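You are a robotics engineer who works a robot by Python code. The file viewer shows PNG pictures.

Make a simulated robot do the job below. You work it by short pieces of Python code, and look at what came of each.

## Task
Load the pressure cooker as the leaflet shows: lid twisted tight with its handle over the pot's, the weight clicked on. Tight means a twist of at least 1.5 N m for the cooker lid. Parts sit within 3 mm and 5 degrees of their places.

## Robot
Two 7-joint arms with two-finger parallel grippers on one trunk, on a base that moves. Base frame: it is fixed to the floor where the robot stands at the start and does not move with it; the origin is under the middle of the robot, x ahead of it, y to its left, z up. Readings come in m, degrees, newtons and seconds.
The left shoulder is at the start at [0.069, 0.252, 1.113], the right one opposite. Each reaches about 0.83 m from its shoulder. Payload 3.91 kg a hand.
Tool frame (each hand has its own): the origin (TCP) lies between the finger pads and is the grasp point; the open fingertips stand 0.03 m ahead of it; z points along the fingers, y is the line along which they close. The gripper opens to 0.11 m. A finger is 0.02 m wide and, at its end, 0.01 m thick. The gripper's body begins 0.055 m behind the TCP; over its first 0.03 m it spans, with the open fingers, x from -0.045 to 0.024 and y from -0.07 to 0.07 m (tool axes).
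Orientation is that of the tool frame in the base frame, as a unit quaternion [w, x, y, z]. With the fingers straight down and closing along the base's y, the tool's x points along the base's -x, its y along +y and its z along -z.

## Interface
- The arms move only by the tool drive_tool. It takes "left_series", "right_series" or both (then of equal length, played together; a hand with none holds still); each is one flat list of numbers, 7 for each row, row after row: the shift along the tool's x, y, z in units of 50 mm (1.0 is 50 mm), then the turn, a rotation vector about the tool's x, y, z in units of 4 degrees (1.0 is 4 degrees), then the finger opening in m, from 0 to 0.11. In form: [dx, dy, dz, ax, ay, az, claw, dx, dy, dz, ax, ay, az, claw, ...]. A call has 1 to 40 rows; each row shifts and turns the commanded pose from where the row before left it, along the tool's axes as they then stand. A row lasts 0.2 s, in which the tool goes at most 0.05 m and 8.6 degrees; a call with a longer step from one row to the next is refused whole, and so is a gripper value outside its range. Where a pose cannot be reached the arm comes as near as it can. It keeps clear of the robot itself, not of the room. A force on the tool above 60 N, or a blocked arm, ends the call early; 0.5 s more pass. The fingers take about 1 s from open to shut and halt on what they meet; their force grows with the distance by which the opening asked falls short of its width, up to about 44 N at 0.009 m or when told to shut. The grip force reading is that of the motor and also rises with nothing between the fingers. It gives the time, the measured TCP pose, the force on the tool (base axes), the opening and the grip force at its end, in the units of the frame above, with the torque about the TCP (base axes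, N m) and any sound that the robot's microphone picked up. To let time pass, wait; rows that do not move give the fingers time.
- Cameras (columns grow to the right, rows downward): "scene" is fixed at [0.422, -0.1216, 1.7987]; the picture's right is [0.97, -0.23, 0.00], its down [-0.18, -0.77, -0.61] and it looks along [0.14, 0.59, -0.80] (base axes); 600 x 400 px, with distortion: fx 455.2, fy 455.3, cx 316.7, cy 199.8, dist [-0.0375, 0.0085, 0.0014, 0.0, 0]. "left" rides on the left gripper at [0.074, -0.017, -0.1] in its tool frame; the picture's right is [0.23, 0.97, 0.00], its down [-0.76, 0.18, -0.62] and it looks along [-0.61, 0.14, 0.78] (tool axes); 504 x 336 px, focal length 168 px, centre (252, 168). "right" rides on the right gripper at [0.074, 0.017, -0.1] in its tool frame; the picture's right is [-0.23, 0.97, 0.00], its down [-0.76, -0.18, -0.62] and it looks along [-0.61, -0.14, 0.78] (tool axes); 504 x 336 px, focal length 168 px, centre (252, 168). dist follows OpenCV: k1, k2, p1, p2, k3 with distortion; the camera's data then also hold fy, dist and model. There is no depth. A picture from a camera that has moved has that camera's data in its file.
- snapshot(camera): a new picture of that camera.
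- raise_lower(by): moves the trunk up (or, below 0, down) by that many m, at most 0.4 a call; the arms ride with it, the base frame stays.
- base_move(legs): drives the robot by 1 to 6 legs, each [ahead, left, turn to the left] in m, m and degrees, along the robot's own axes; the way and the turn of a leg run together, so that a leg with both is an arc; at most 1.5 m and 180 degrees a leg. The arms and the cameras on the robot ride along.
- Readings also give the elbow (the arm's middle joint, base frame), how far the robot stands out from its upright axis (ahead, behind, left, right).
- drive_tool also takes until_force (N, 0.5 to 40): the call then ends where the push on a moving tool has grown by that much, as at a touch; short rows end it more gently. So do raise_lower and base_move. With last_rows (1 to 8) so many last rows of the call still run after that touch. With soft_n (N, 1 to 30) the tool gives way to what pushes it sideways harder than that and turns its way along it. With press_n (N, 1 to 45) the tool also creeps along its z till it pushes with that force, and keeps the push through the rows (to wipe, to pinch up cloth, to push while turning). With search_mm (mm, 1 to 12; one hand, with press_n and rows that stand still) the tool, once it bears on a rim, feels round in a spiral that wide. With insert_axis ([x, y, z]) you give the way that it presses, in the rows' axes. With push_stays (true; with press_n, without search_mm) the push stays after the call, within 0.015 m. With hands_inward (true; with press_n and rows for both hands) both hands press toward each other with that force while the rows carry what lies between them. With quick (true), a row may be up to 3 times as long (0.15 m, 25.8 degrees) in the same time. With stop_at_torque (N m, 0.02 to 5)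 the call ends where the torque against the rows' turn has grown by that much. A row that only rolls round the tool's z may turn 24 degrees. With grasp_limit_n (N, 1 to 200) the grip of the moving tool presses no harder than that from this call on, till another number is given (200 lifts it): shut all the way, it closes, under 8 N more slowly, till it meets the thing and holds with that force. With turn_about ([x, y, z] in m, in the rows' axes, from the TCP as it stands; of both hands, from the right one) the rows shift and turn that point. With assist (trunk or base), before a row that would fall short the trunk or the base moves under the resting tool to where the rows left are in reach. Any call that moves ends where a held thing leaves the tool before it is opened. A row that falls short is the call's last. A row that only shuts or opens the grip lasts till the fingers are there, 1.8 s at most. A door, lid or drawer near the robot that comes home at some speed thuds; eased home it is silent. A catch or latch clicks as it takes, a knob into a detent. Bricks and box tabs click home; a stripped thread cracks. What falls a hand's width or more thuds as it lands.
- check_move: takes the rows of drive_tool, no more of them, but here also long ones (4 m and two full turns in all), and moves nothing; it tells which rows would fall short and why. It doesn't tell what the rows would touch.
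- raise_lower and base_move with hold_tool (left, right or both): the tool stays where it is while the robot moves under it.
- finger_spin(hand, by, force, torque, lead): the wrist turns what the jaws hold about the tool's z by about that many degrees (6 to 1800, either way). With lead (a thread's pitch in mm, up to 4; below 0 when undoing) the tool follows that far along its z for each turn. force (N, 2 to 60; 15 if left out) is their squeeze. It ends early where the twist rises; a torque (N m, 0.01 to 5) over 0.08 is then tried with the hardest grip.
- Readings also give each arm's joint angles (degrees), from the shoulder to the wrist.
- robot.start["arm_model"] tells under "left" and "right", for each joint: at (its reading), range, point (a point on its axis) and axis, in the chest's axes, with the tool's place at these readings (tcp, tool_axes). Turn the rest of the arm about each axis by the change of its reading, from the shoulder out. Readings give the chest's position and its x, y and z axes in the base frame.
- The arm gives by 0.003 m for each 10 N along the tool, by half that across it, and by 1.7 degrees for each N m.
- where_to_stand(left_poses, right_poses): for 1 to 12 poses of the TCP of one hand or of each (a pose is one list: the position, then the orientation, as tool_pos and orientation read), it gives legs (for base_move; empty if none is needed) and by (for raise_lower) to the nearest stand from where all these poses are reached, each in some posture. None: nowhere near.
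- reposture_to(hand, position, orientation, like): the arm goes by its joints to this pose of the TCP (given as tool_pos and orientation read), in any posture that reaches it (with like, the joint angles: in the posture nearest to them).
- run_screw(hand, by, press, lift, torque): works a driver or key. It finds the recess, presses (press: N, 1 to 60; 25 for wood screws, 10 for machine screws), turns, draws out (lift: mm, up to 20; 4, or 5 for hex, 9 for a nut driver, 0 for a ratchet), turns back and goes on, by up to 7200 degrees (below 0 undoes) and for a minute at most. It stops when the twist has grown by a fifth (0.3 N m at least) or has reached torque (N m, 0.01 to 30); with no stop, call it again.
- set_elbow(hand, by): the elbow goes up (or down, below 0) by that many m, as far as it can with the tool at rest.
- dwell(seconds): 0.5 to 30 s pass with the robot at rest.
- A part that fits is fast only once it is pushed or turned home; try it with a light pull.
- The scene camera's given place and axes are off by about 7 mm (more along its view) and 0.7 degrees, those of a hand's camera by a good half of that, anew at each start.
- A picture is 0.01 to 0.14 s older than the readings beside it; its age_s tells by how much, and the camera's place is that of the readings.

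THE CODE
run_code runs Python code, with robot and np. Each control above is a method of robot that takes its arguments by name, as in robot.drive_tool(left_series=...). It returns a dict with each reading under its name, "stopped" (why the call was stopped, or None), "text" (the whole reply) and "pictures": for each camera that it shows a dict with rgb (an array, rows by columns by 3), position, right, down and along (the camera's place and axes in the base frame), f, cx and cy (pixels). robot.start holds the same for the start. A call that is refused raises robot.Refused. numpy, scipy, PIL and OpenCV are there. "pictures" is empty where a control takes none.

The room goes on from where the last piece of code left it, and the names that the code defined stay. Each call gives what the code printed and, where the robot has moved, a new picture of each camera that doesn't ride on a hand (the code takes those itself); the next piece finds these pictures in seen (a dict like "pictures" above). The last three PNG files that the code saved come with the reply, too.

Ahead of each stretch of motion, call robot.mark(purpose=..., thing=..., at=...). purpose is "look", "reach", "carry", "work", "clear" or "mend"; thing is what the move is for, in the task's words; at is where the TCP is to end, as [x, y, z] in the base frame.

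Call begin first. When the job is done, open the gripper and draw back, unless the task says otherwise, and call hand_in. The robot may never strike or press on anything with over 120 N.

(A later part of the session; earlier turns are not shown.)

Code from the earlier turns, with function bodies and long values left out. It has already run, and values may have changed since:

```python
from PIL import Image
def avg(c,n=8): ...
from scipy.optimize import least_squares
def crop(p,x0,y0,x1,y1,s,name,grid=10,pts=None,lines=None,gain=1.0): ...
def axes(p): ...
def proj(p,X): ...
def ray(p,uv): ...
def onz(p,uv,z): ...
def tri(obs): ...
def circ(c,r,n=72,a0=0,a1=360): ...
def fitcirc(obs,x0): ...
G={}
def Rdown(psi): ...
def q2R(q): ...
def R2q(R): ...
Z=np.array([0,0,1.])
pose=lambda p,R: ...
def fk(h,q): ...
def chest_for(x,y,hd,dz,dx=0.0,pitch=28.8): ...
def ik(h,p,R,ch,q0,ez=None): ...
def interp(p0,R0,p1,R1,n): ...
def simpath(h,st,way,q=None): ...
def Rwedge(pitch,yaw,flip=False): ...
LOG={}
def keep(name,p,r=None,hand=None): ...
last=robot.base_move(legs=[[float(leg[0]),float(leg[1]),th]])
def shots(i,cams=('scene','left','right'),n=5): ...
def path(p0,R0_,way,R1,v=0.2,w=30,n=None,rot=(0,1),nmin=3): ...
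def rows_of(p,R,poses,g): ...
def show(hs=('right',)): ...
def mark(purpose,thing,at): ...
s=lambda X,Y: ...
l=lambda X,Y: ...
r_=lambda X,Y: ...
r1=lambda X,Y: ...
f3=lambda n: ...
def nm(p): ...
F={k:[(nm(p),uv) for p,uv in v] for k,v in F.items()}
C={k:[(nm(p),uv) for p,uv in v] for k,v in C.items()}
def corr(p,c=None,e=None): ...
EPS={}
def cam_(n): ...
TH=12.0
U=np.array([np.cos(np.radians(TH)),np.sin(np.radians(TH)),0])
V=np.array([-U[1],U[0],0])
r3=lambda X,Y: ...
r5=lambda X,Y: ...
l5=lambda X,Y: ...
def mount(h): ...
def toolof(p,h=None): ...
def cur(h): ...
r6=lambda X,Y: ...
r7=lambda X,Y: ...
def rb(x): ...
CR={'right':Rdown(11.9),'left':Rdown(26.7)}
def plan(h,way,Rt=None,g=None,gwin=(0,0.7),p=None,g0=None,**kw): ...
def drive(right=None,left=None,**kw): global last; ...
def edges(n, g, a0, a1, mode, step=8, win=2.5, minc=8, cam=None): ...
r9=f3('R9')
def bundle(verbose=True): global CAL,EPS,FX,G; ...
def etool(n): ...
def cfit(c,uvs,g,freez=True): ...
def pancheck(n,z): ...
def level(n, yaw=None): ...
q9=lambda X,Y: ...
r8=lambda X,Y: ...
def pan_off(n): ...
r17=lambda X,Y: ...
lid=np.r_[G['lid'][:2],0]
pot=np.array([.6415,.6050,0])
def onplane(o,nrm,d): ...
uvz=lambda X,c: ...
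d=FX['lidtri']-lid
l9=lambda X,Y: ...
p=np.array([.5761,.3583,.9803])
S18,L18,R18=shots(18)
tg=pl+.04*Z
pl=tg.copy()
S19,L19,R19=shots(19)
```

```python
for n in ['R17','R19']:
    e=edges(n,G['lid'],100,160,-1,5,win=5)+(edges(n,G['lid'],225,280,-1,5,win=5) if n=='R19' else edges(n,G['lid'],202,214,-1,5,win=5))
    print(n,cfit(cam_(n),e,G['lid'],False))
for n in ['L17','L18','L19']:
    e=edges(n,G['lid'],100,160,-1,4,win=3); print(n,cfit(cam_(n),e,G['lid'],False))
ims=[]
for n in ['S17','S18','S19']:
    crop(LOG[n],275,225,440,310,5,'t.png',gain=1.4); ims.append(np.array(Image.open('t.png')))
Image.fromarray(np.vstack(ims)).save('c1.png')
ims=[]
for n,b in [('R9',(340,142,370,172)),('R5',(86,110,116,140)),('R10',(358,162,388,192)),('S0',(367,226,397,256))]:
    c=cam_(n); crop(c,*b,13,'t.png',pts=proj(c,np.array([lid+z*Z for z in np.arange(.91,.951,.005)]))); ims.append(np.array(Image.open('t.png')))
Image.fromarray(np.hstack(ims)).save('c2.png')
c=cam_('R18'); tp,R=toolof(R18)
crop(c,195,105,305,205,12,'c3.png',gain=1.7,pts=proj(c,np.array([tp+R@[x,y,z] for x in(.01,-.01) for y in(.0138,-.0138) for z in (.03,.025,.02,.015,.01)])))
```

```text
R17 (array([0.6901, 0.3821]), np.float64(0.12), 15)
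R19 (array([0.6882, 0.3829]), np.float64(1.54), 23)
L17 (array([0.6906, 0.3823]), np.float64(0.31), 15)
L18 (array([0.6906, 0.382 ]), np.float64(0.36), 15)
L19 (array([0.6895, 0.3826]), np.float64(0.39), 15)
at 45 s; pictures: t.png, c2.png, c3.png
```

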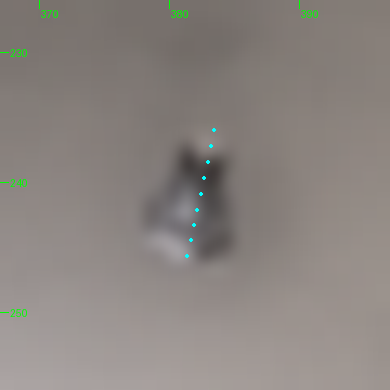

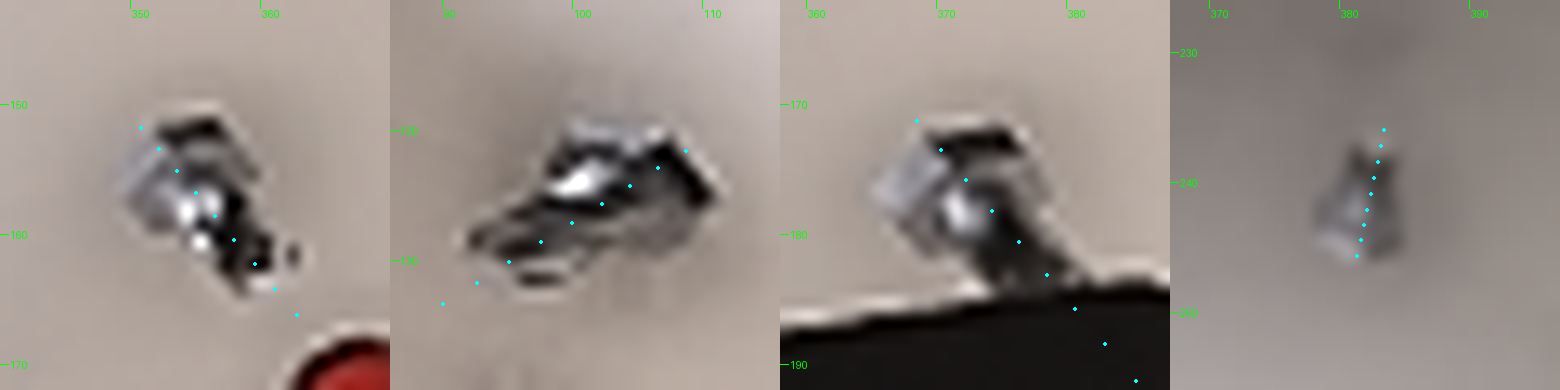

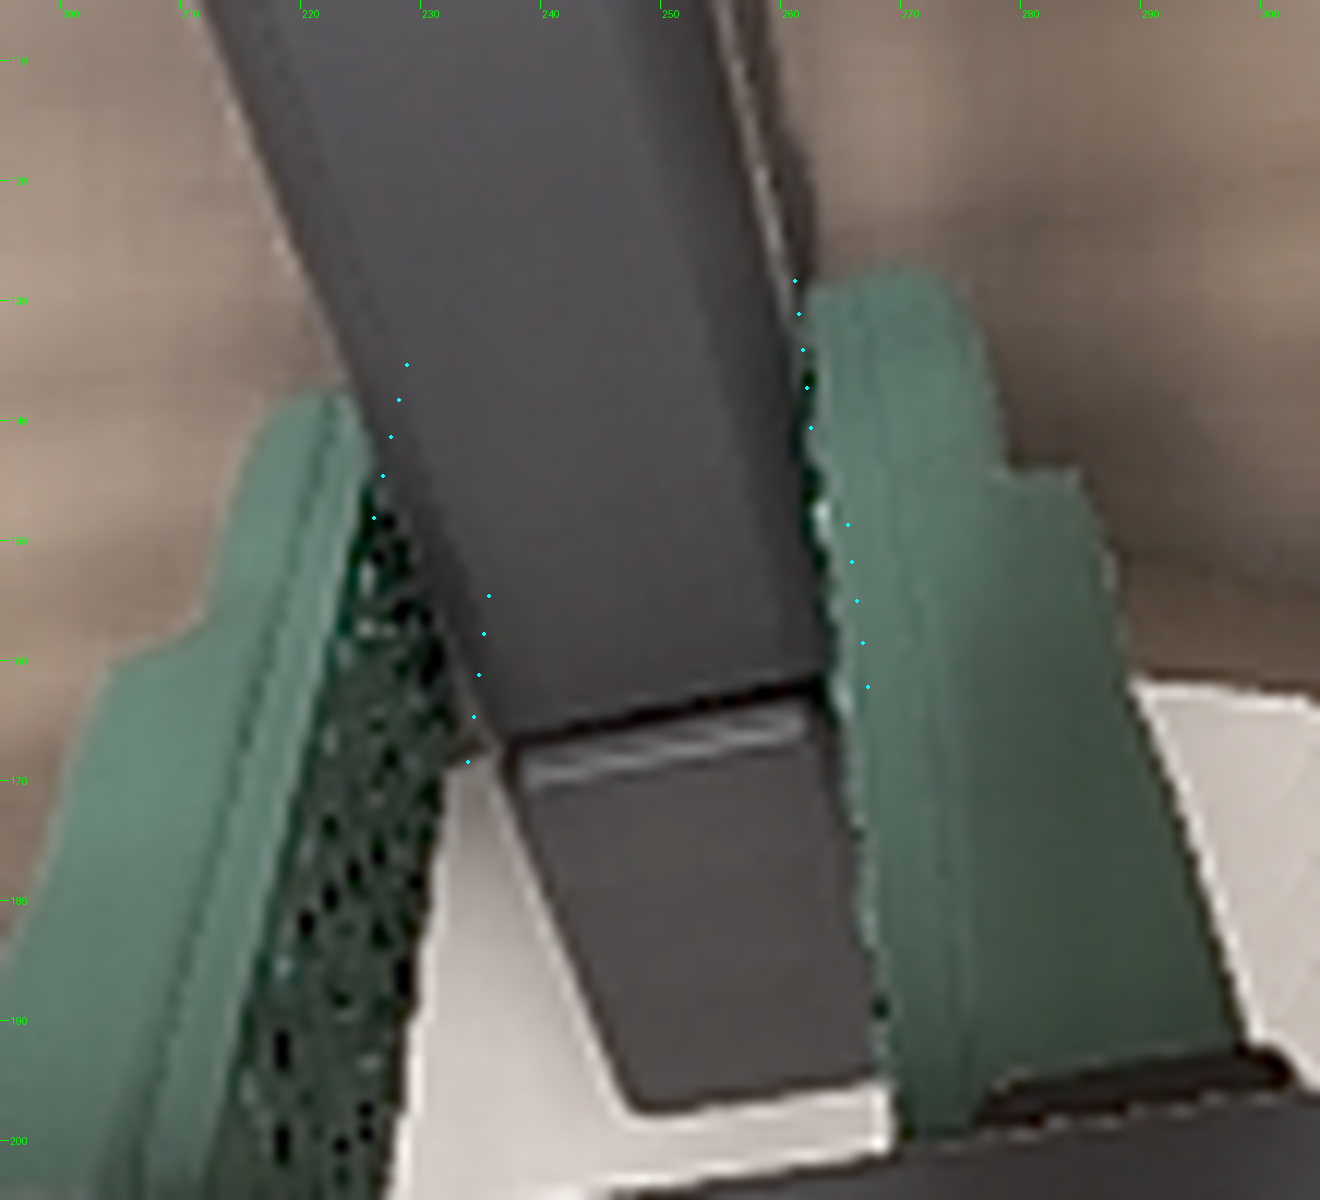

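```python
lid=np.array([.6892,.3826,0]); p=np.array([.5748,.3584,.968]); CR['right']=Rdown(11.8)
tg=lid+.988*Z; mark('mend','lid',tg)
rows=plan('right',[(p+tg)/2+[0,0,.04],tg],Rdown(TH-90),p=p,g=.03,w=42,n=16)
ck=robot.check_move(right_series=rows+[0,0,.7,0,0,0,.03]); print(ck['text'])
if ck['text'].startswith('every'):
    drive(rows)
    S20,L20,R20=shots(20)
    crop(R20,60,0,440,230,4,'c2.png',grid=20,gain=1.1)
```

```text
every row is in reach
t 48.5 stopped None
right [0.6899 0.3819 0.9882] yaw -78.11 z [ 0.0003 -0.0001 -1.    ] F [-0.7, -0.1, 0.8] T [0.01, 0.02, 0.01] w 0.0286 g 0.0 
  q [129.3, 51.1, -92.9, 102.9, -82.4, 93.8, -23.4] el [0.6009, 0.0879, 1.1529]
  > right joints allow a turn about the tool's z of: [190.0, -150.0]
at 49 s; pictures: scene, c2.png
```

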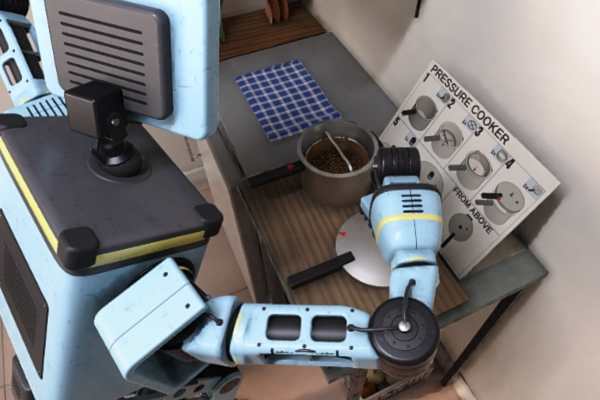

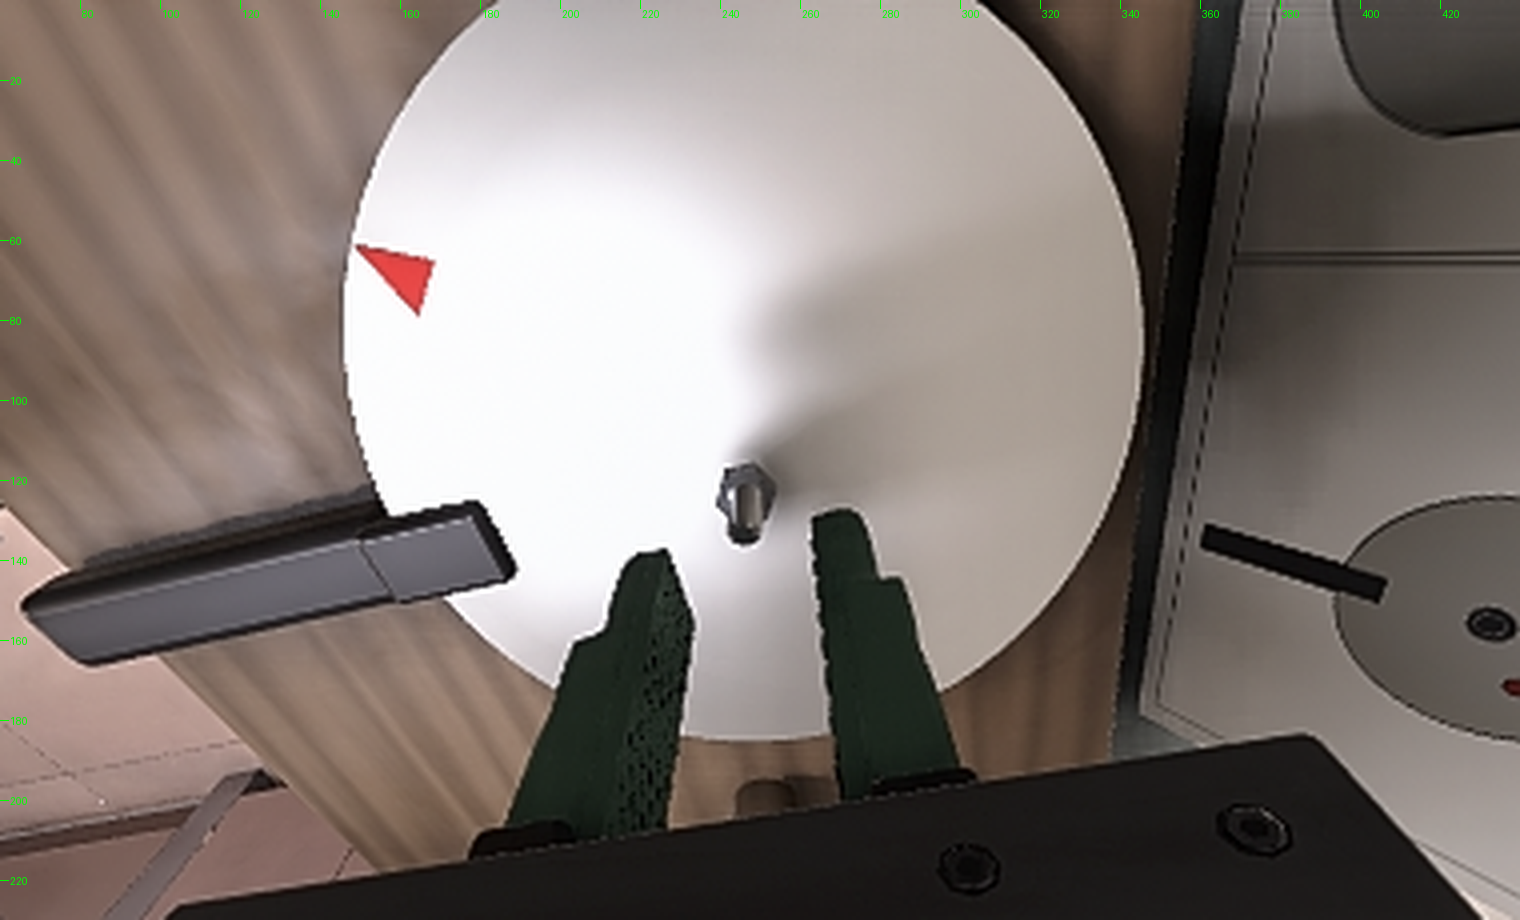

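```python
c=level('R20'); g=np.r_[lid[:2],.908,.1022]
e=edges('R20',g,-50,175,-1,5,win=4,cam=c)+edges('R20',g,205,230,-1,5,win=4,cam=c)+edges('R20',g,250,270,-1,5,win=4,cam=c)
x,sd,n=cfit(c,e,g); print(x,sd,n, 'tool',toolof(R20)[0])
q=lambda X,Y:np.array([60+X/4,Y/4])
for nme,uv,z in [('tri tip',q(356,244),.911),('tri base',q(426,289),.912),('handle',q(378,570),.917),('handle end',q(58,637),.917)]:
    d=onz(c,uv,z)-x; print(nme,np.degrees(np.arctan2(d[1],d[0]))%360,np.linalg.norm(d[:2]))
crop(c,230,108,265,143,24,'c1.png',gain=1.2,pts=proj(c,np.array([[x[0],x[1],z] for z in np.arange(.91,.951,.005)])),lines=[proj(c,circ([x[0],x[1],.922],.008)),proj(c,circ([x[0],x[1],.941],.004))])
```

```text
[0.6881 0.3826 0.9082] 0.12 42 tool [0.6899 0.3819 0.9882]
tri tip 146.45713673415423 0.1002810504396288
tri base 146.6330054378049 0.0847443726181871
handle 191.85531968727787 0.10850051416315643
handle end 191.46511686347677 0.21723973804725402
at 49 s; pictures: c1.png
```

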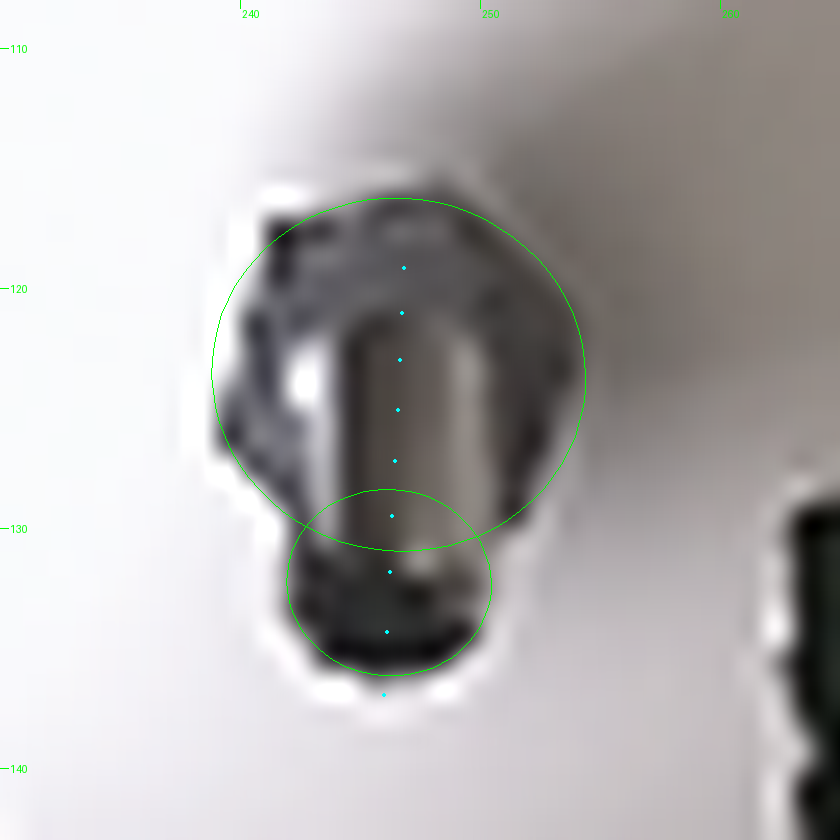

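```python
CR['right']=Rdown(-78.1)
p=np.array([.6899,.3819,.9882]); tg=np.array([.6882,.3826,.9548]); mark('mend','lid',tg)
drive(plan('right',[tg],Rdown(-78.3),p=p,g=.024,v=.06)+[0,0,0,0,0,0,.024]+[0,0,0,0,0,0,0.])
S21,L21,R21=shots(21); pl=tg.copy()
if .005<last['right_gripper_width']<.010:
    tg=pl+.02*Z; mark('carry','lid',tg)
    drive(plan('right',[tg],p=pl,n=5)); pl=tg.copy()
    S22,L22,R22=shots(22)
    crop(R22,0,0,440,230,3,'c2.png',grid=20,gain=1.1)
crop(R21,0,0,440,230,3,'c1.png',grid=20,gain=1.1)
```

```text
t 50.2 stopped None
right [0.688  0.3821 0.9547] yaw -78.46 z [-0.0004 -0.0015 -1.    ] F [0.9, 0.4, 0.5] T [0.04, -0.04, -0.04] w 0.0077 g 44.5 
  q [125.9, 51.5, -93.9, 104.0, -85.4, 90.6, -22.5] el [0.6028, 0.0847, 1.1404]
  > right joints allow a turn about the tool's z of: [190.0, -150.0]
t 51.6 stopped None
right [0.688  0.3825 0.9728] yaw -78.23 z [ 0.0026  0.0013 -1.    ] F [0.7, 0.3, -4.3] T [0.02, -0.15, -0.01] w 0.0077 g 44.2 
  q [127.5, 51.3, -92.6, 103.7, -84.0, 92.7, -22.5] el [0.6005, 0.0908, 1.1445]
  > right joints allow a turn about the tool's z of: [190.0, -150.0]
at 52 s; pictures: scene, c2.png, c1.png
```

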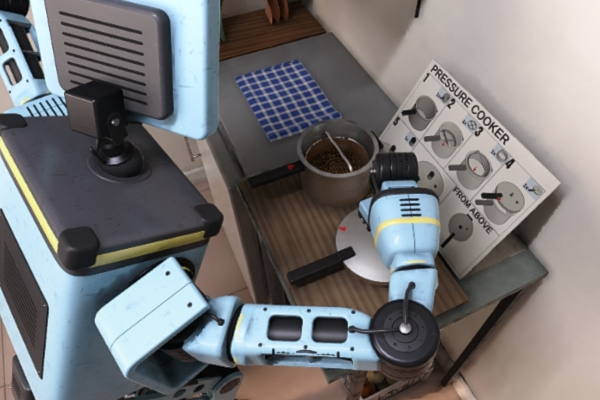

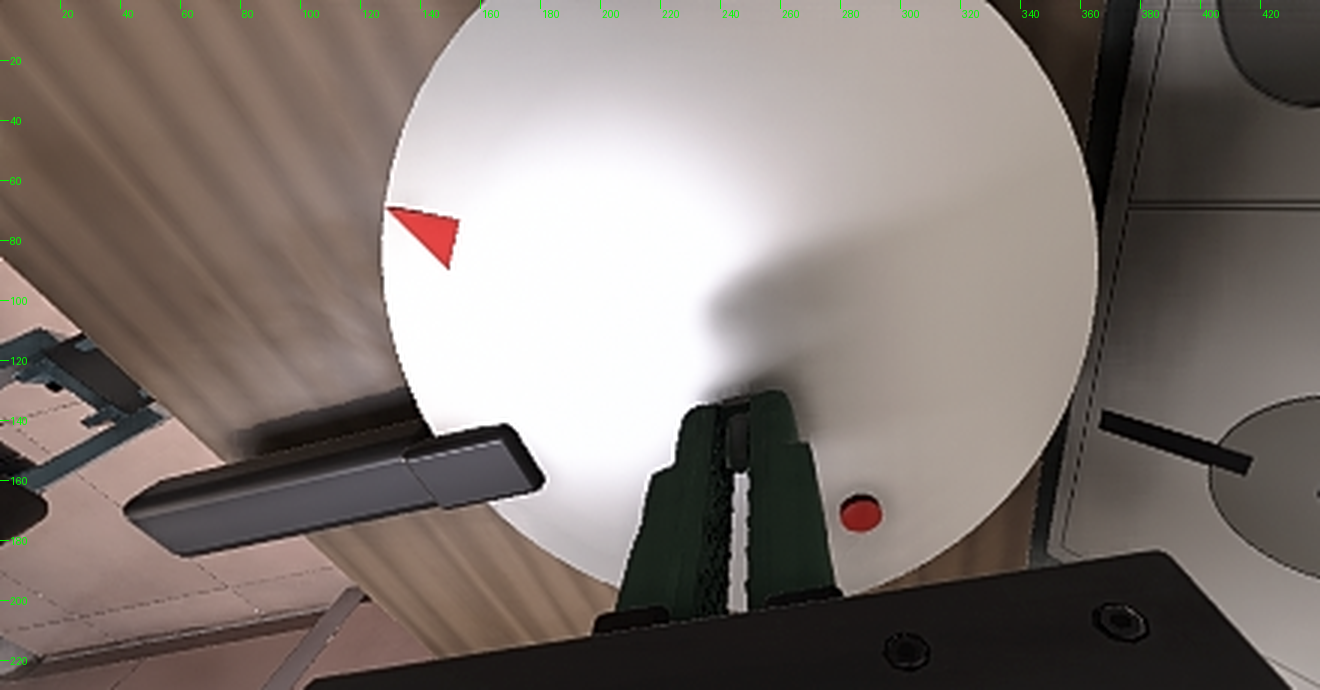

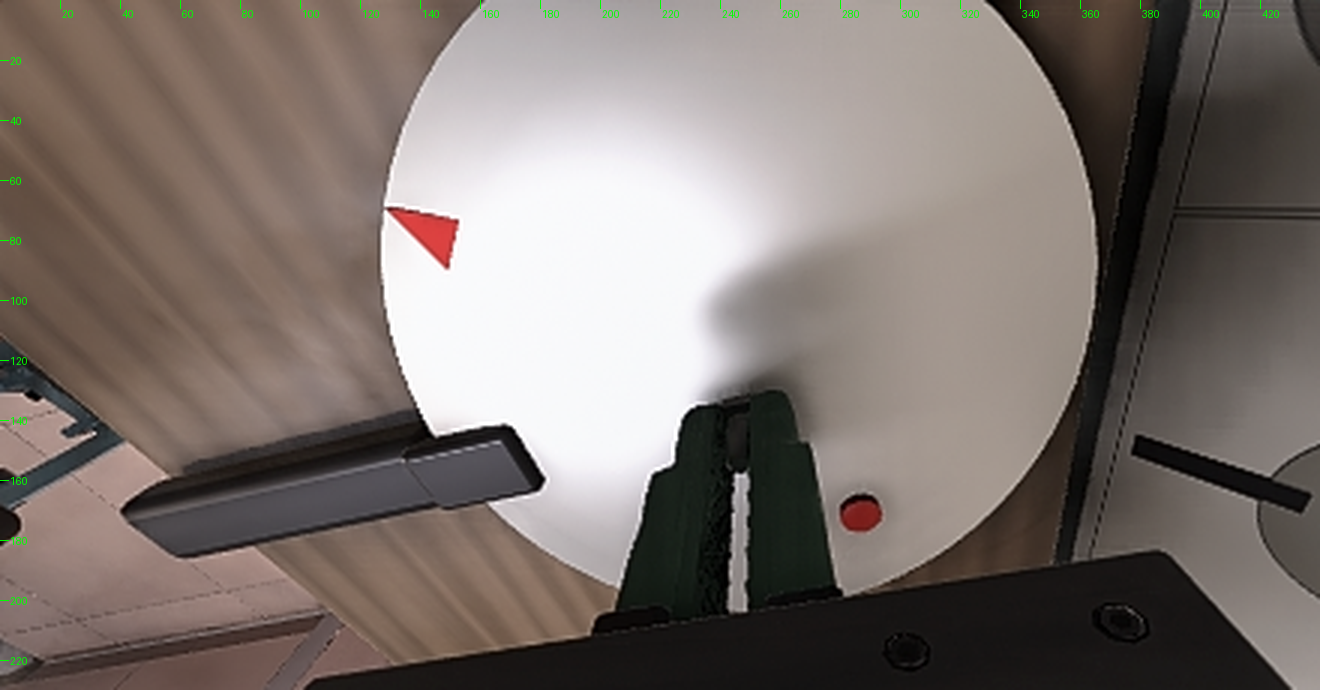

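```python
p=pl.copy(); tg=pot+1.096*Z
way=[p+[-.002,0,.135],tg+[0,0,.022],tg]; kw=dict(v=.1,rot=(.15,.95)); Rt=Rdown(-78.3+45.4); ok=True
for a,b,f in path(p,CR['right'],way,Rt,**kw):
    d=np.linalg.norm((a-pot)[:2])-.0955-.1025; h=a[2]-.064-1.019; print(a,round(d,3),round(h,3)); ok&=(d>.012 or h>.011)
print(ok)
way=[p+[0,-.004,.08],p+[0,-.004,.142],tg+[0,-.01,.022],tg]; ok=True
for a,b,f in path(p,CR['right'],way,Rt,**kw):
    d=np.linalg.norm((a-pot)[:2])-.0955-.1025; h=a[2]-.064-1.019; print(a,round(d,3),round(h,3)); ok&=(d>.014 or h>.012)
rows=plan('right',way,Rt,p=p,**kw)
ck=robot.check_move(right_series=rows+[0,0,.6,0,0,0,0]); print(ok,ck['text'])
if ok and ck['text'].startswith('every'):
    mark('carry','lid',tg); drive(rows); pl=tg.copy()
    S23,L23,R23=shots(23)
    crop(R23,0,0,440,230,3,'c2.png',grid=20,gain=1.1)
    crop(L23,0,30,160,210,7,'c1.png',grid=10,gain=1.3)
```

```text
[0.6882 0.3826 0.9766] 0.029 -0.106
[0.6881 0.3827 0.9819] 0.029 -0.101
[0.6879 0.383  0.9908] 0.029 -0.092
[0.6875 0.384  1.0032] 0.028 -0.08
[0.6868 0.3862 1.0191] 0.025 -0.064
[0.6856 0.3907 1.0381] 0.021 -0.045
[0.684  0.3976 1.0563] 0.014 -0.027
[0.6818 0.4074 1.0731] 0.004 -0.01
[0.679  0.4202 1.0875] -0.009 0.005
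[0.6757 0.4358 1.0989] -0.025 0.016
[0.6721 0.4532 1.1068] -0.043 0.024
[0.6683 0.4718 1.1116] -0.062 0.029
[0.6644 0.4909 1.1138] -0.082 0.031
[0.6606 0.5101 1.1144] -0.101 0.031
[0.6567 0.5292 1.1145] -0.121 0.032
[0.6529 0.5484 1.1141] -0.14 0.031
[0.649  0.5676 1.1127] -0.16 0.03
[0.6459 0.5831 1.1104] -0.176 0.027
[0.6435 0.5948 1.1069] -0.188 0.024
[0.6421 0.6022 1.1023] -0.195 0.019
[0.6415 0.6048 1.0978] -0.198 0.015
[0.6415 0.605  1.096 ] -0.198 0.013
False
[0.6882 0.3825 0.9765] 0.029 -0.107
[0.6882 0.3823 0.9814] 0.03 -0.102
[0.6882 0.3819 0.9898] 0.03 -0.093
[0.6882 0.3813 1.0014] 0.031 -0.082
[0.6882 0.3806 1.0163] 0.031 -0.067
[0.6882 0.3799 1.0346] 0.032 -0.048
[0.6882 0.3792 1.0546] 0.033 -0.028
[0.6882 0.3787 1.0745] 0.033 -0.008
[0.6877 0.3808 1.0941] 0.031 0.011
[0.6844 0.3962 1.1058] 0.015 0.023
[0.6804 0.4148 1.1115] -0.004 0.029
[0.6762 0.4341 1.1146] -0.024 0.032
[0.672  0.4535 1.1163] -0.043 0.033
[0.6678 0.473  1.1172] -0.063 0.034
[0.6636 0.4925 1.1174] -0.083 0.034
[0.6594 0.5121 1.1172] -0.103 0.034
[0.6553 0.5316 1.1165] -0.123 0.033
[0.6513 0.5511 1.115 ] -0.143 0.032
[0.6477 0.5688 1.1126] -0.161 0.03
[0.6449 0.5832 1.1095] -0.176 0.026
[0.6429 0.594  1.1055] -0.187 0.023
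[0.6419 0.6009 1.1012] -0.194 0.018
[0.6415 0.6042 1.0975] -0.197 0.014
[0.6415 0.605  1.096 ] -0.198 0.013
True every row is in reach
t 56.7 stopped None
right [0.6415 0.605  1.0957] yaw -33.13 z [ 0.0003 -0.0001 -1.    ] F [0.2, 0.4, -3.7] T [0.15, -0.06, -0.01] w 0.0077 g 43.7 
  q [137.6, 11.1, -89.2, 67.6, -74.6, 101.0, -62.1] el [0.5828, 0.3073, 1.2184]
  > right joints allow a turn about the tool's z of: [250.0, -110.0]
at 57 s; pictures: scene, c2.png, c1.png
```

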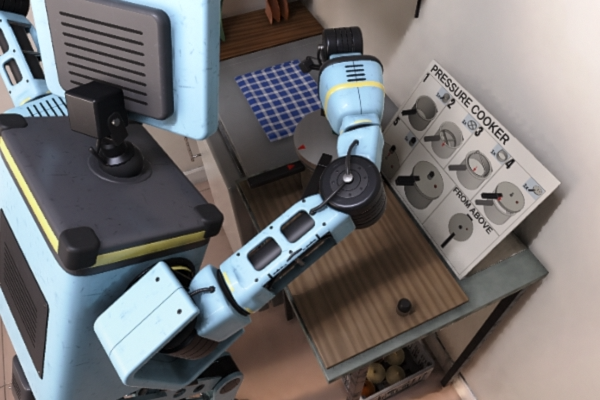

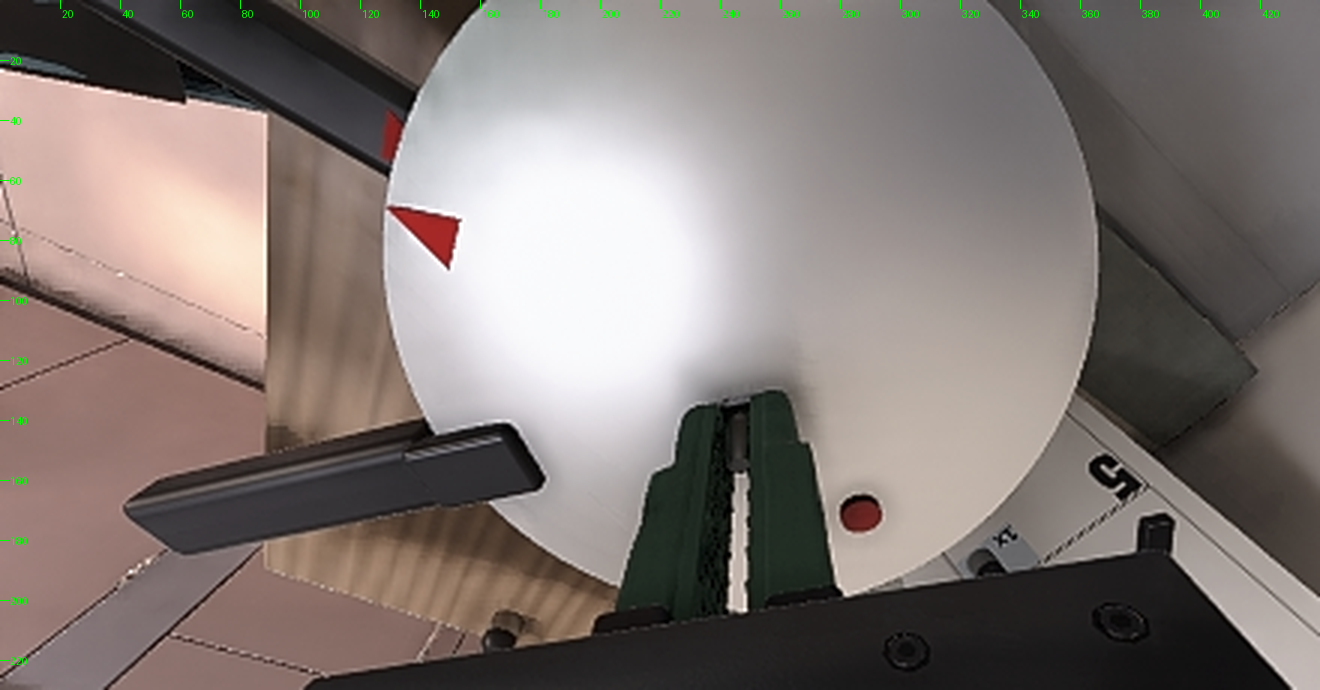

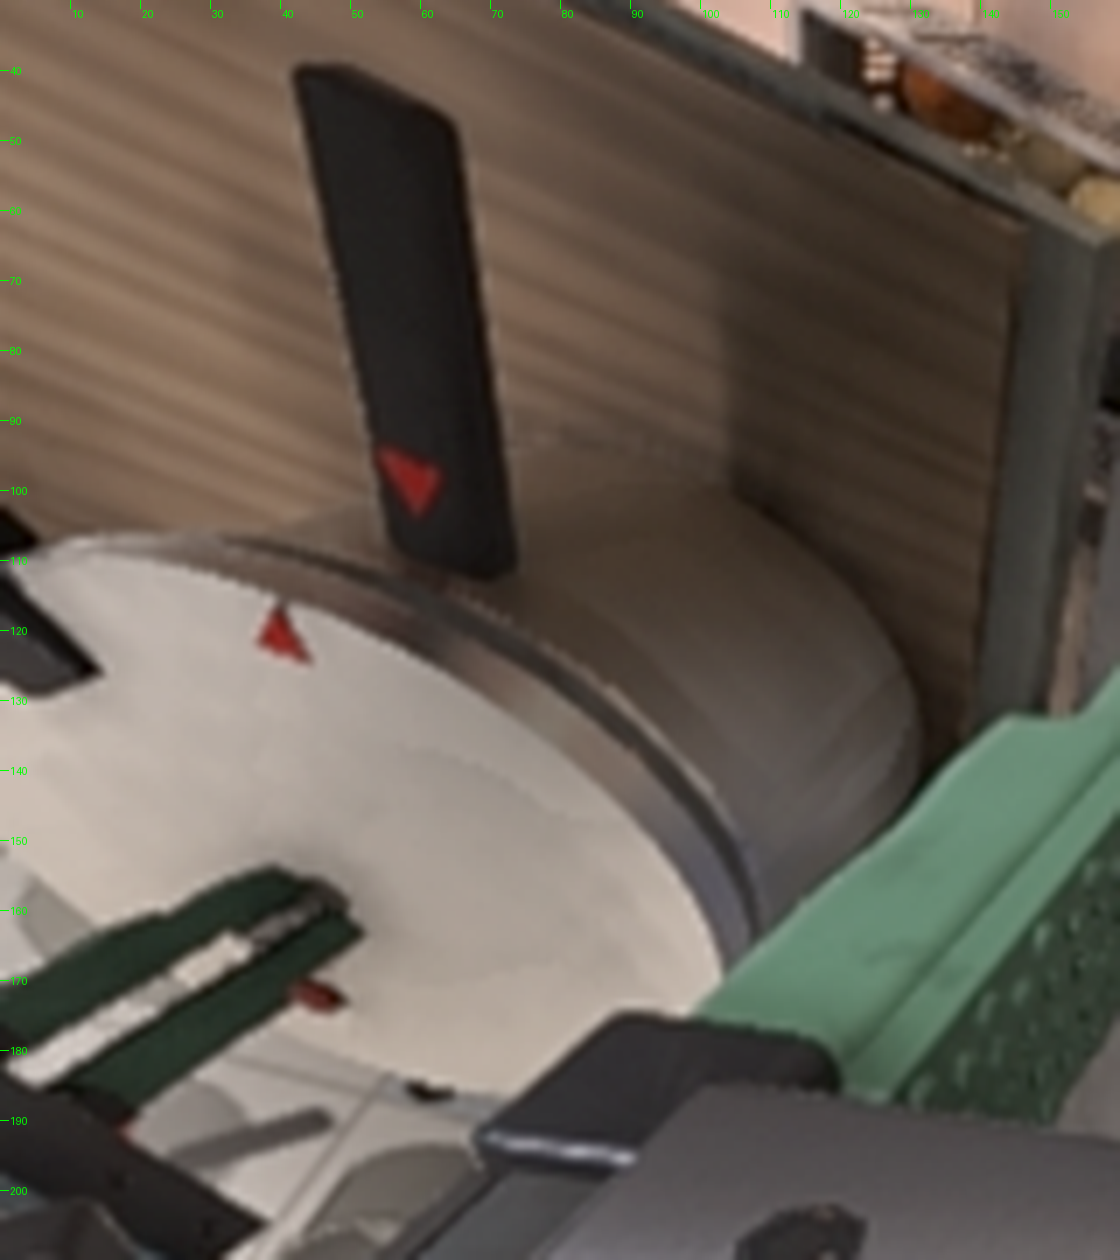

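```python
def tiltfit(obs,g,cams=None):
    def res(x):
        nrm=np.array([x[3],x[4],1.]); out=[]
        for n,uv in obs:
            c=cams[n]; r=ray(c,uv)[0]; X=c['position']+r*((x[:3]-c['position'])@nrm)/(r@nrm); out.append(np.linalg.norm(X-x[:3])-g[3])
        return out
    o=least_squares(res,np.r_[g[:3],0,0],loss='soft_l1',f_scale=.0004,x_scale=[.001]*3+[.01]*2); return o.x[:3],np.degrees(o.x[3:]),round(np.std(o.fun)*1000,2)
Lc=corr(LOG['L5'],None,EPS['L5'])
def leftfixed(n): q=dict(Lc); q['rgb']=LOG[n]['rgb']; return q
for n in ['R21','R22','R23']:
    c=level(n); tp=toolof(LOG[n])[0]; g=np.r_[tp-.047*Z,.1022]; o=0 if n!='R23' else 45
    e=edges(n,g,-40+o,50+o,0,4,win=4,cam=c,minc=5)+edges(n,g,120+o,175+o,-1,4,win=4,cam=c)+edges(n,g,208+o,235+o,-1,4,win=4,cam=c)
    r=tiltfit(e,g,{n:c}); print(n,r,r[0]-tp,cfit(c,e,g))
eL=edges('L23',g,100,225,-1,5,win=3,cam=leftfixed('L23')); print('L',cfit(leftfixed('L23'),eL,g,False),cfit(leftfixed('L23'),eL,g))
eP=edges('L19',G['pot_out'],95,215,-1,5,win=3,cam=leftfixed('L19')); print('L pot',cfit(leftfixed('L19'),eP,G['pot_out'],False))
for nme,uv,z in [('tri tip',(387/3,206/3),1.051),('handle',(420/3,480/3),1.057)]:
    d=onz(c,uv,z)-r[0]; print(nme,np.degrees(np.arctan2(d[1],d[0]))%360,np.linalg.norm(d[:2]))
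print([uvz(onz(c,np.array(q)/3,z),pot) for q,z in [((389,110),1.005),((382,160),1.005),((100,3),1.001),((380,170),1.001)]])
```

```text
R21 (array([0.6875, 0.3819, 0.9084]), array([-0.0769, -0.1924]), np.float64(0.12)) [-0.0005 -0.0001 -0.0463] (array([0.6876, 0.3822, 0.9084]), np.float64(0.13), 44)
R22 (array([0.6876, 0.3825, 0.9265]), array([-0.2145, -0.0636]), np.float64(0.11)) [-0.0004  0.     -0.0463] (array([0.6879, 0.3826, 0.9264]), np.float64(0.14), 43)
R23 (array([0.6412, 0.6047, 1.0493]), array([-0.2155, -0.3024]), np.float64(0.11)) [-0.0003 -0.0002 -0.0464] (array([0.6415, 0.6051, 1.0493]), np.float64(0.17), 43)
L (array([0.6407, 0.6054]), np.float64(1.32), 25) (array([0.6385, 0.6065, 1.0507]), np.float64(1.3), 25)
L pot (array([0.6388, 0.606 ]), np.float64(0.28), 24)
tri tip 192.00973551537726 0.10090722119425698
handle 236.81474017677147 0.11014297116971027
[array([-0.1253,  0.0059,  1.005 ]), array([-0.1255, -0.0085,  1.005 ]), array([-0.1965, -0.0115,  1.001 ]), array([-0.1276, -0.0132,  1.001 ])]
at 57 s; pictures: none, as the robot has not moved
```

```python
tg=pot+1.062*Z; mark('carry','lid',pot+1.068*Z)
drive(plan('right',[tg],p=pl,n=12),until_force=7)
S24,L24,R24=shots(24)
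def lidfit(n,o=45):
    c=level(n); tp=toolof(LOG[n])[0]; g=np.r_[tp-.047*Z,.1022]
    e=edges(n,g,-40+o,50+o,0,4,win=4,cam=c,minc=5)+edges(n,g,120+o,175+o,-1,4,win=4,cam=c)+edges(n,g,208+o,235+o,-1,4,win=4,cam=c)
    r=tiltfit(e,g,{n:c}); print(n,r,r[0]-tp)
lidfit('R24')
crop(R24,0,0,440,230,3,'c2.png',grid=20,gain=1.1)
crop(L24,0,30,160,210,7,'c1.png',grid=10,gain=1.3)
```

```text
t 59.5 stopped stopped in row 11 (right hand): the force on the tool changed by as much as was asked; the commanded pose now lies on the row's line, as far along as the tool got
right [0.6441 0.6055 1.0665] yaw -33.13 z [-0.0032 -0.0023 -1.    ] F [1.8, -0.7, -2.6] T [0.15, -0.01, -0.02] w 0.0077 g 44.4 
  q [135.1, 12.2, -90.0, 70.2, -76.1, 98.6, -61.1] el [0.5937, 0.3052, 1.2034]
  > right joints allow a turn about the tool's z of: [240.0, -110.0]
  > stopped in row 11 (right hand): the force on the tool changed by as much as was asked; the commanded pose now lies on the row's line, as far along as the tool got
R24 (array([0.6439, 0.6052, 1.02  ]), array([-0.1182, -0.0432]), np.float64(0.09)) [-0.0002 -0.0003 -0.0465]
at 59 s; pictures: scene, c2.png, c1.png
```

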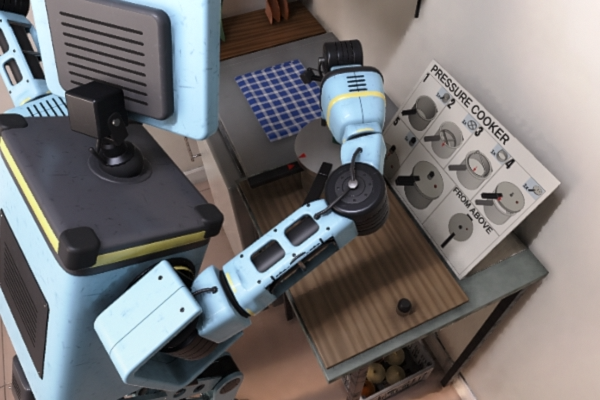

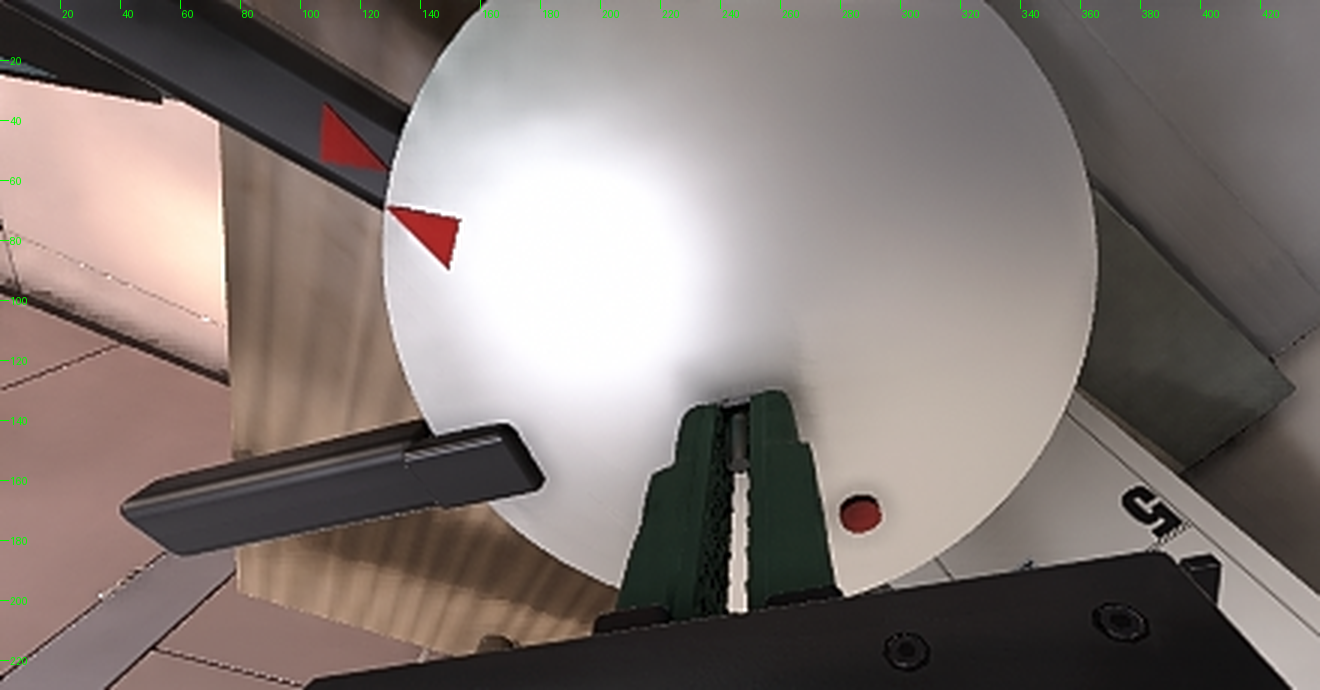

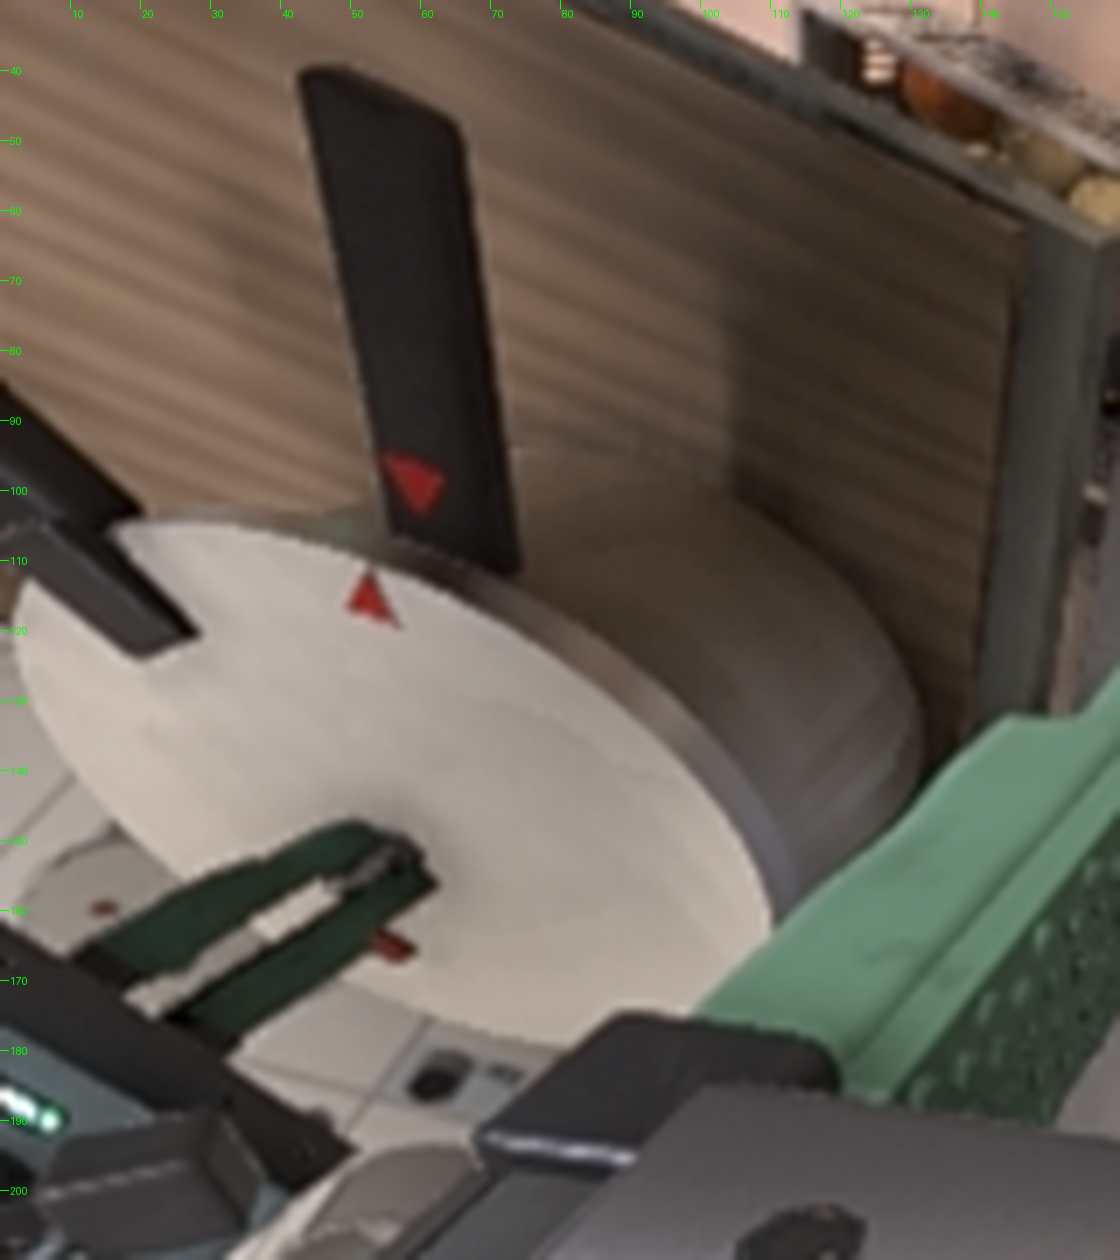

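```python
mark('work','lid',pot+1.065*Z)
drive([0,0,.025,0,0,0,0]*2+[0]*14)
S25,L25,R25=shots(25); lidfit('R25')
pL,RL=cur('left'); print(pL,RL)
ch=(np.array(last['chest position']),np.array(last['chest axes']).T)
def wedge_pose(pitch,yaw,flip,gap,r=.195):
    Rw=Rwedge(pitch,yaw,flip); return pot-r*U+(.014+gap)*V+.992*Z-.03*Rw[:,2],Rw
for pitch,yaw,flip in [(20,0,True),(20,0,False),(15,15,True),(15,15,False),(10,20,True),(25,20,True)]:
    tw,Rw=wedge_pose(pitch,yaw,flip,.04)
    rows=plan('left',[tw-.08*Rw[:,2]+.03*Z,tw],Rw,g=0.,w=38)
    q=np.array(last['left_joint angles']); em=0
    for a,b,f in path(pL,CR['left'],[tw-.08*Rw[:,2]+.03*Z,tw],Rw,w=38):
        q,e,el,wr=ik('left',a,b,ch,q); em=max(e,em)
    print(pitch,yaw,flip,len(rows)//7,robot.check_move(left_series=rows+[0,0,.8,0,0,0,0])['text'],np.round(q),round(em),el)
```

```text
t 60.3 stopped None
right [0.644  0.6056 1.0665] yaw -33.13 z [-0.0024 -0.0024 -1.    ] F [2.4, -0.8, 0.9] T [0.02, -0.02, 0.01] w 0.0077 g 44.2 
  q [135.1, 12.2, -90.0, 70.1, -76.1, 98.6, -61.1] el [0.5937, 0.3052, 1.2034]
  > right joints allow a turn about the tool's z of: [240.0, -110.0]
R25 (array([0.6438, 0.6053, 1.0201]), array([-0.0247, -0.1145]), np.float64(0.08)) [-0.0002 -0.0004 -0.0464]
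[0.2508 0.8594 1.2616] [[-0.8932 -0.4497 -0.002 ]
 [-0.4497  0.8932  0.0002]
 [ 0.0017  0.001  -1.    ]]
20 0 True 18 every row is in reach [ -32.  134.   45.  119.   11.   39. -112.] 0 [0.1591 0.9527 1.2128]
20 0 False 22 left hand would fall short: row 13, 14, 15, 16, 17, 18, 19, 20, 21 (row 13: joint 1, 7 at its end (1 is at the shoulder); short by 0.019 m and 6.0 degrees; another posture of the arm reaches the last pose; with assist the robot looks for a place from which the rows are in reach) [ -22.  143.   31.  119. -149.  -44. -129.] 102 [0.1815 0.9218 1.2637]
15 15 True 20 every row is in reach [ -39.  123.   52.  129.   14.   21. -115.] 0 [0.1136 0.9746 1.1692]
15 15 False 20 left hand would fall short: row 13, 14, 15, 16, 17, 18, 19 (row 13: joint 1, 7 at its end (1 is at the shoulder); short by 0.017 m and 5.0 degrees; another posture of the arm reaches the last pose; with assist the robot looks for a place from which the rows are in reach) [ -25.  133.   33.  129. -134.  -28. -143.] 45 [0.1401 0.9517 1.2308]
10 20 True 21 every row is in reach [ -50.  118.   60.  132.   21.   16. -124.] 0 [0.0961 0.9812 1.133 ]
25 20 True 20 every row is in reach [-27. 126.  45. 134.   1.  12. -93.] 0 [0.1159 0.9631 1.2137]
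at 60 s; pictures: scene
```

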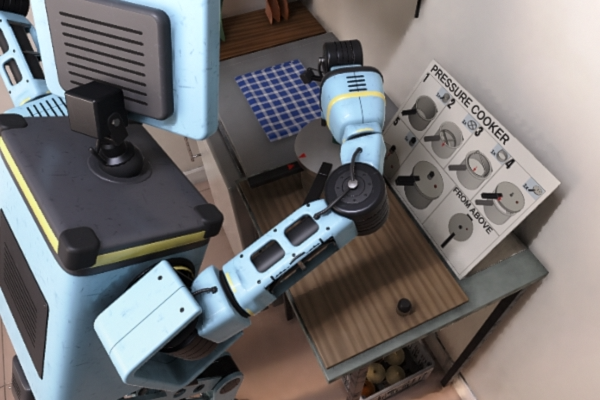

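```python
pot=np.array([.6428,.6054,0])
dirv=lambda a:np.array([np.cos(np.radians(a)),np.sin(np.radians(a)),0])
p=pot+1.0655*Z; tg=pot+.14*dirv(237)+1.078*Z; CR['right']=Rdown(-33.1)
n=19
rr=plan('right',[p+.05*Z,p+.055*Z+.02*dirv(237),tg+.035*Z,tg],Rdown(57),p=p,g0=.024,g=.05,gwin=(.25,.85),n=n,rot=(.05,.97))
tw,Rw=wedge_pose(20,0,True,.035,r=.203); tw[2]-=.003
ll=plan('left',[tw-.08*Rw[:,2]+.03*Z,tw],Rw,g=0.,n=n)
print(np.abs(np.array(rr).reshape(-1,7)).max(0),np.abs(np.array(ll).reshape(-1,7)).max(0))
for a,b,f in path(pL,CR['left'],[tw-.08*Rw[:,2]+.03*Z,tw],Rw,n=n)[::2]: print(uvz(a+.03*b[:,2],pot))
ck=robot.check_move(right_series=rr,left_series=ll); print(ck['text'])
if ck['text'].startswith('every'):
    mark('clear','lid',p); drive([0,0,0,0,0,0,.024])
    S26,L26,R26=shots(26); lidfit('R26')
    mark('reach','lid handle and pot handle',tg); drive(rr,ll); pl=tg.copy()
    S27,L27,R27=shots(27)
    crop(R27,0,0,504,230,3,'c2.png',grid=20,gain=1.3)
    crop(L27,0,0,504,230,3,'c1.png',grid=20,gain=1.3)
```

```text
[0.2494 0.2596 0.2699 0.     0.     1.7166 0.05  ] [0.137  0.3456 0.4898 0.7998 1.0367 1.1422 0.1088]
[-0.3295  0.3281  1.2296]
[-0.3212  0.3125  1.2141]
[-0.3044  0.281   1.1834]
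[-0.2843  0.243   1.148 ]
[-0.2643  0.2043  1.1134]
[-0.2447  0.1651  1.0796]
[-0.2262  0.1253  1.0464]
[-0.2108  0.0854  1.0149]
[-0.2041  0.0583  0.9952]
[-0.203  0.049  0.989]
every row is in reach
t 61.3 stopped None
right [0.644  0.6057 1.0667] yaw -33.10 z [-0.0027 -0.0021 -1.    ] F [-0.2, -0.6, 1.1] T [-0.02, -0.03, -0.06] w 0.0237 g 0.1 
  q [135.1, 12.2, -90.0, 70.1, -76.1, 98.6, -61.2] el [0.5937, 0.3052, 1.2034]
  > right joints allow a turn about the tool's z of: [240.0, -110.0]
R26 (array([0.6437, 0.6053, 1.0201]), array([-0.1557, -0.0166]), np.float64(0.11)) [-0.0002 -0.0004 -0.0466]
t 65.4 stopped None
right [0.5658 0.4888 1.0768] yaw 57.18 z [ 0.0006 -0.0019 -1.    ] F [0.4, 0.0, -0.1] T [0.03, 0.01, -0.03] w 0.0486 g 0.1 
  q [135.7, 32.4, -83.0, 106.9, -71.5, 100.8, -133.2] el [0.6096, 0.1914, 1.2023]
left [0.4284 0.6403 1.0001] yaw 101.88 z [ 0.193  -0.9205 -0.3397] F [0.3, 0.4, 0.6] T [0.01, -0.01, -0.03] w 0.0 g 33.8 
  q [-31.7, 133.7, 44.2, 120.2, 12.1, 38.2, -112.9] el [0.1607, 0.9527, 1.216]
  > left joints allow a turn about the tool's z of: [90.0, -310.0]
  > right joints allow a turn about the tool's z of: [320.0, -40.0]
at 65 s; pictures: scene, c2.png, c1.png
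```

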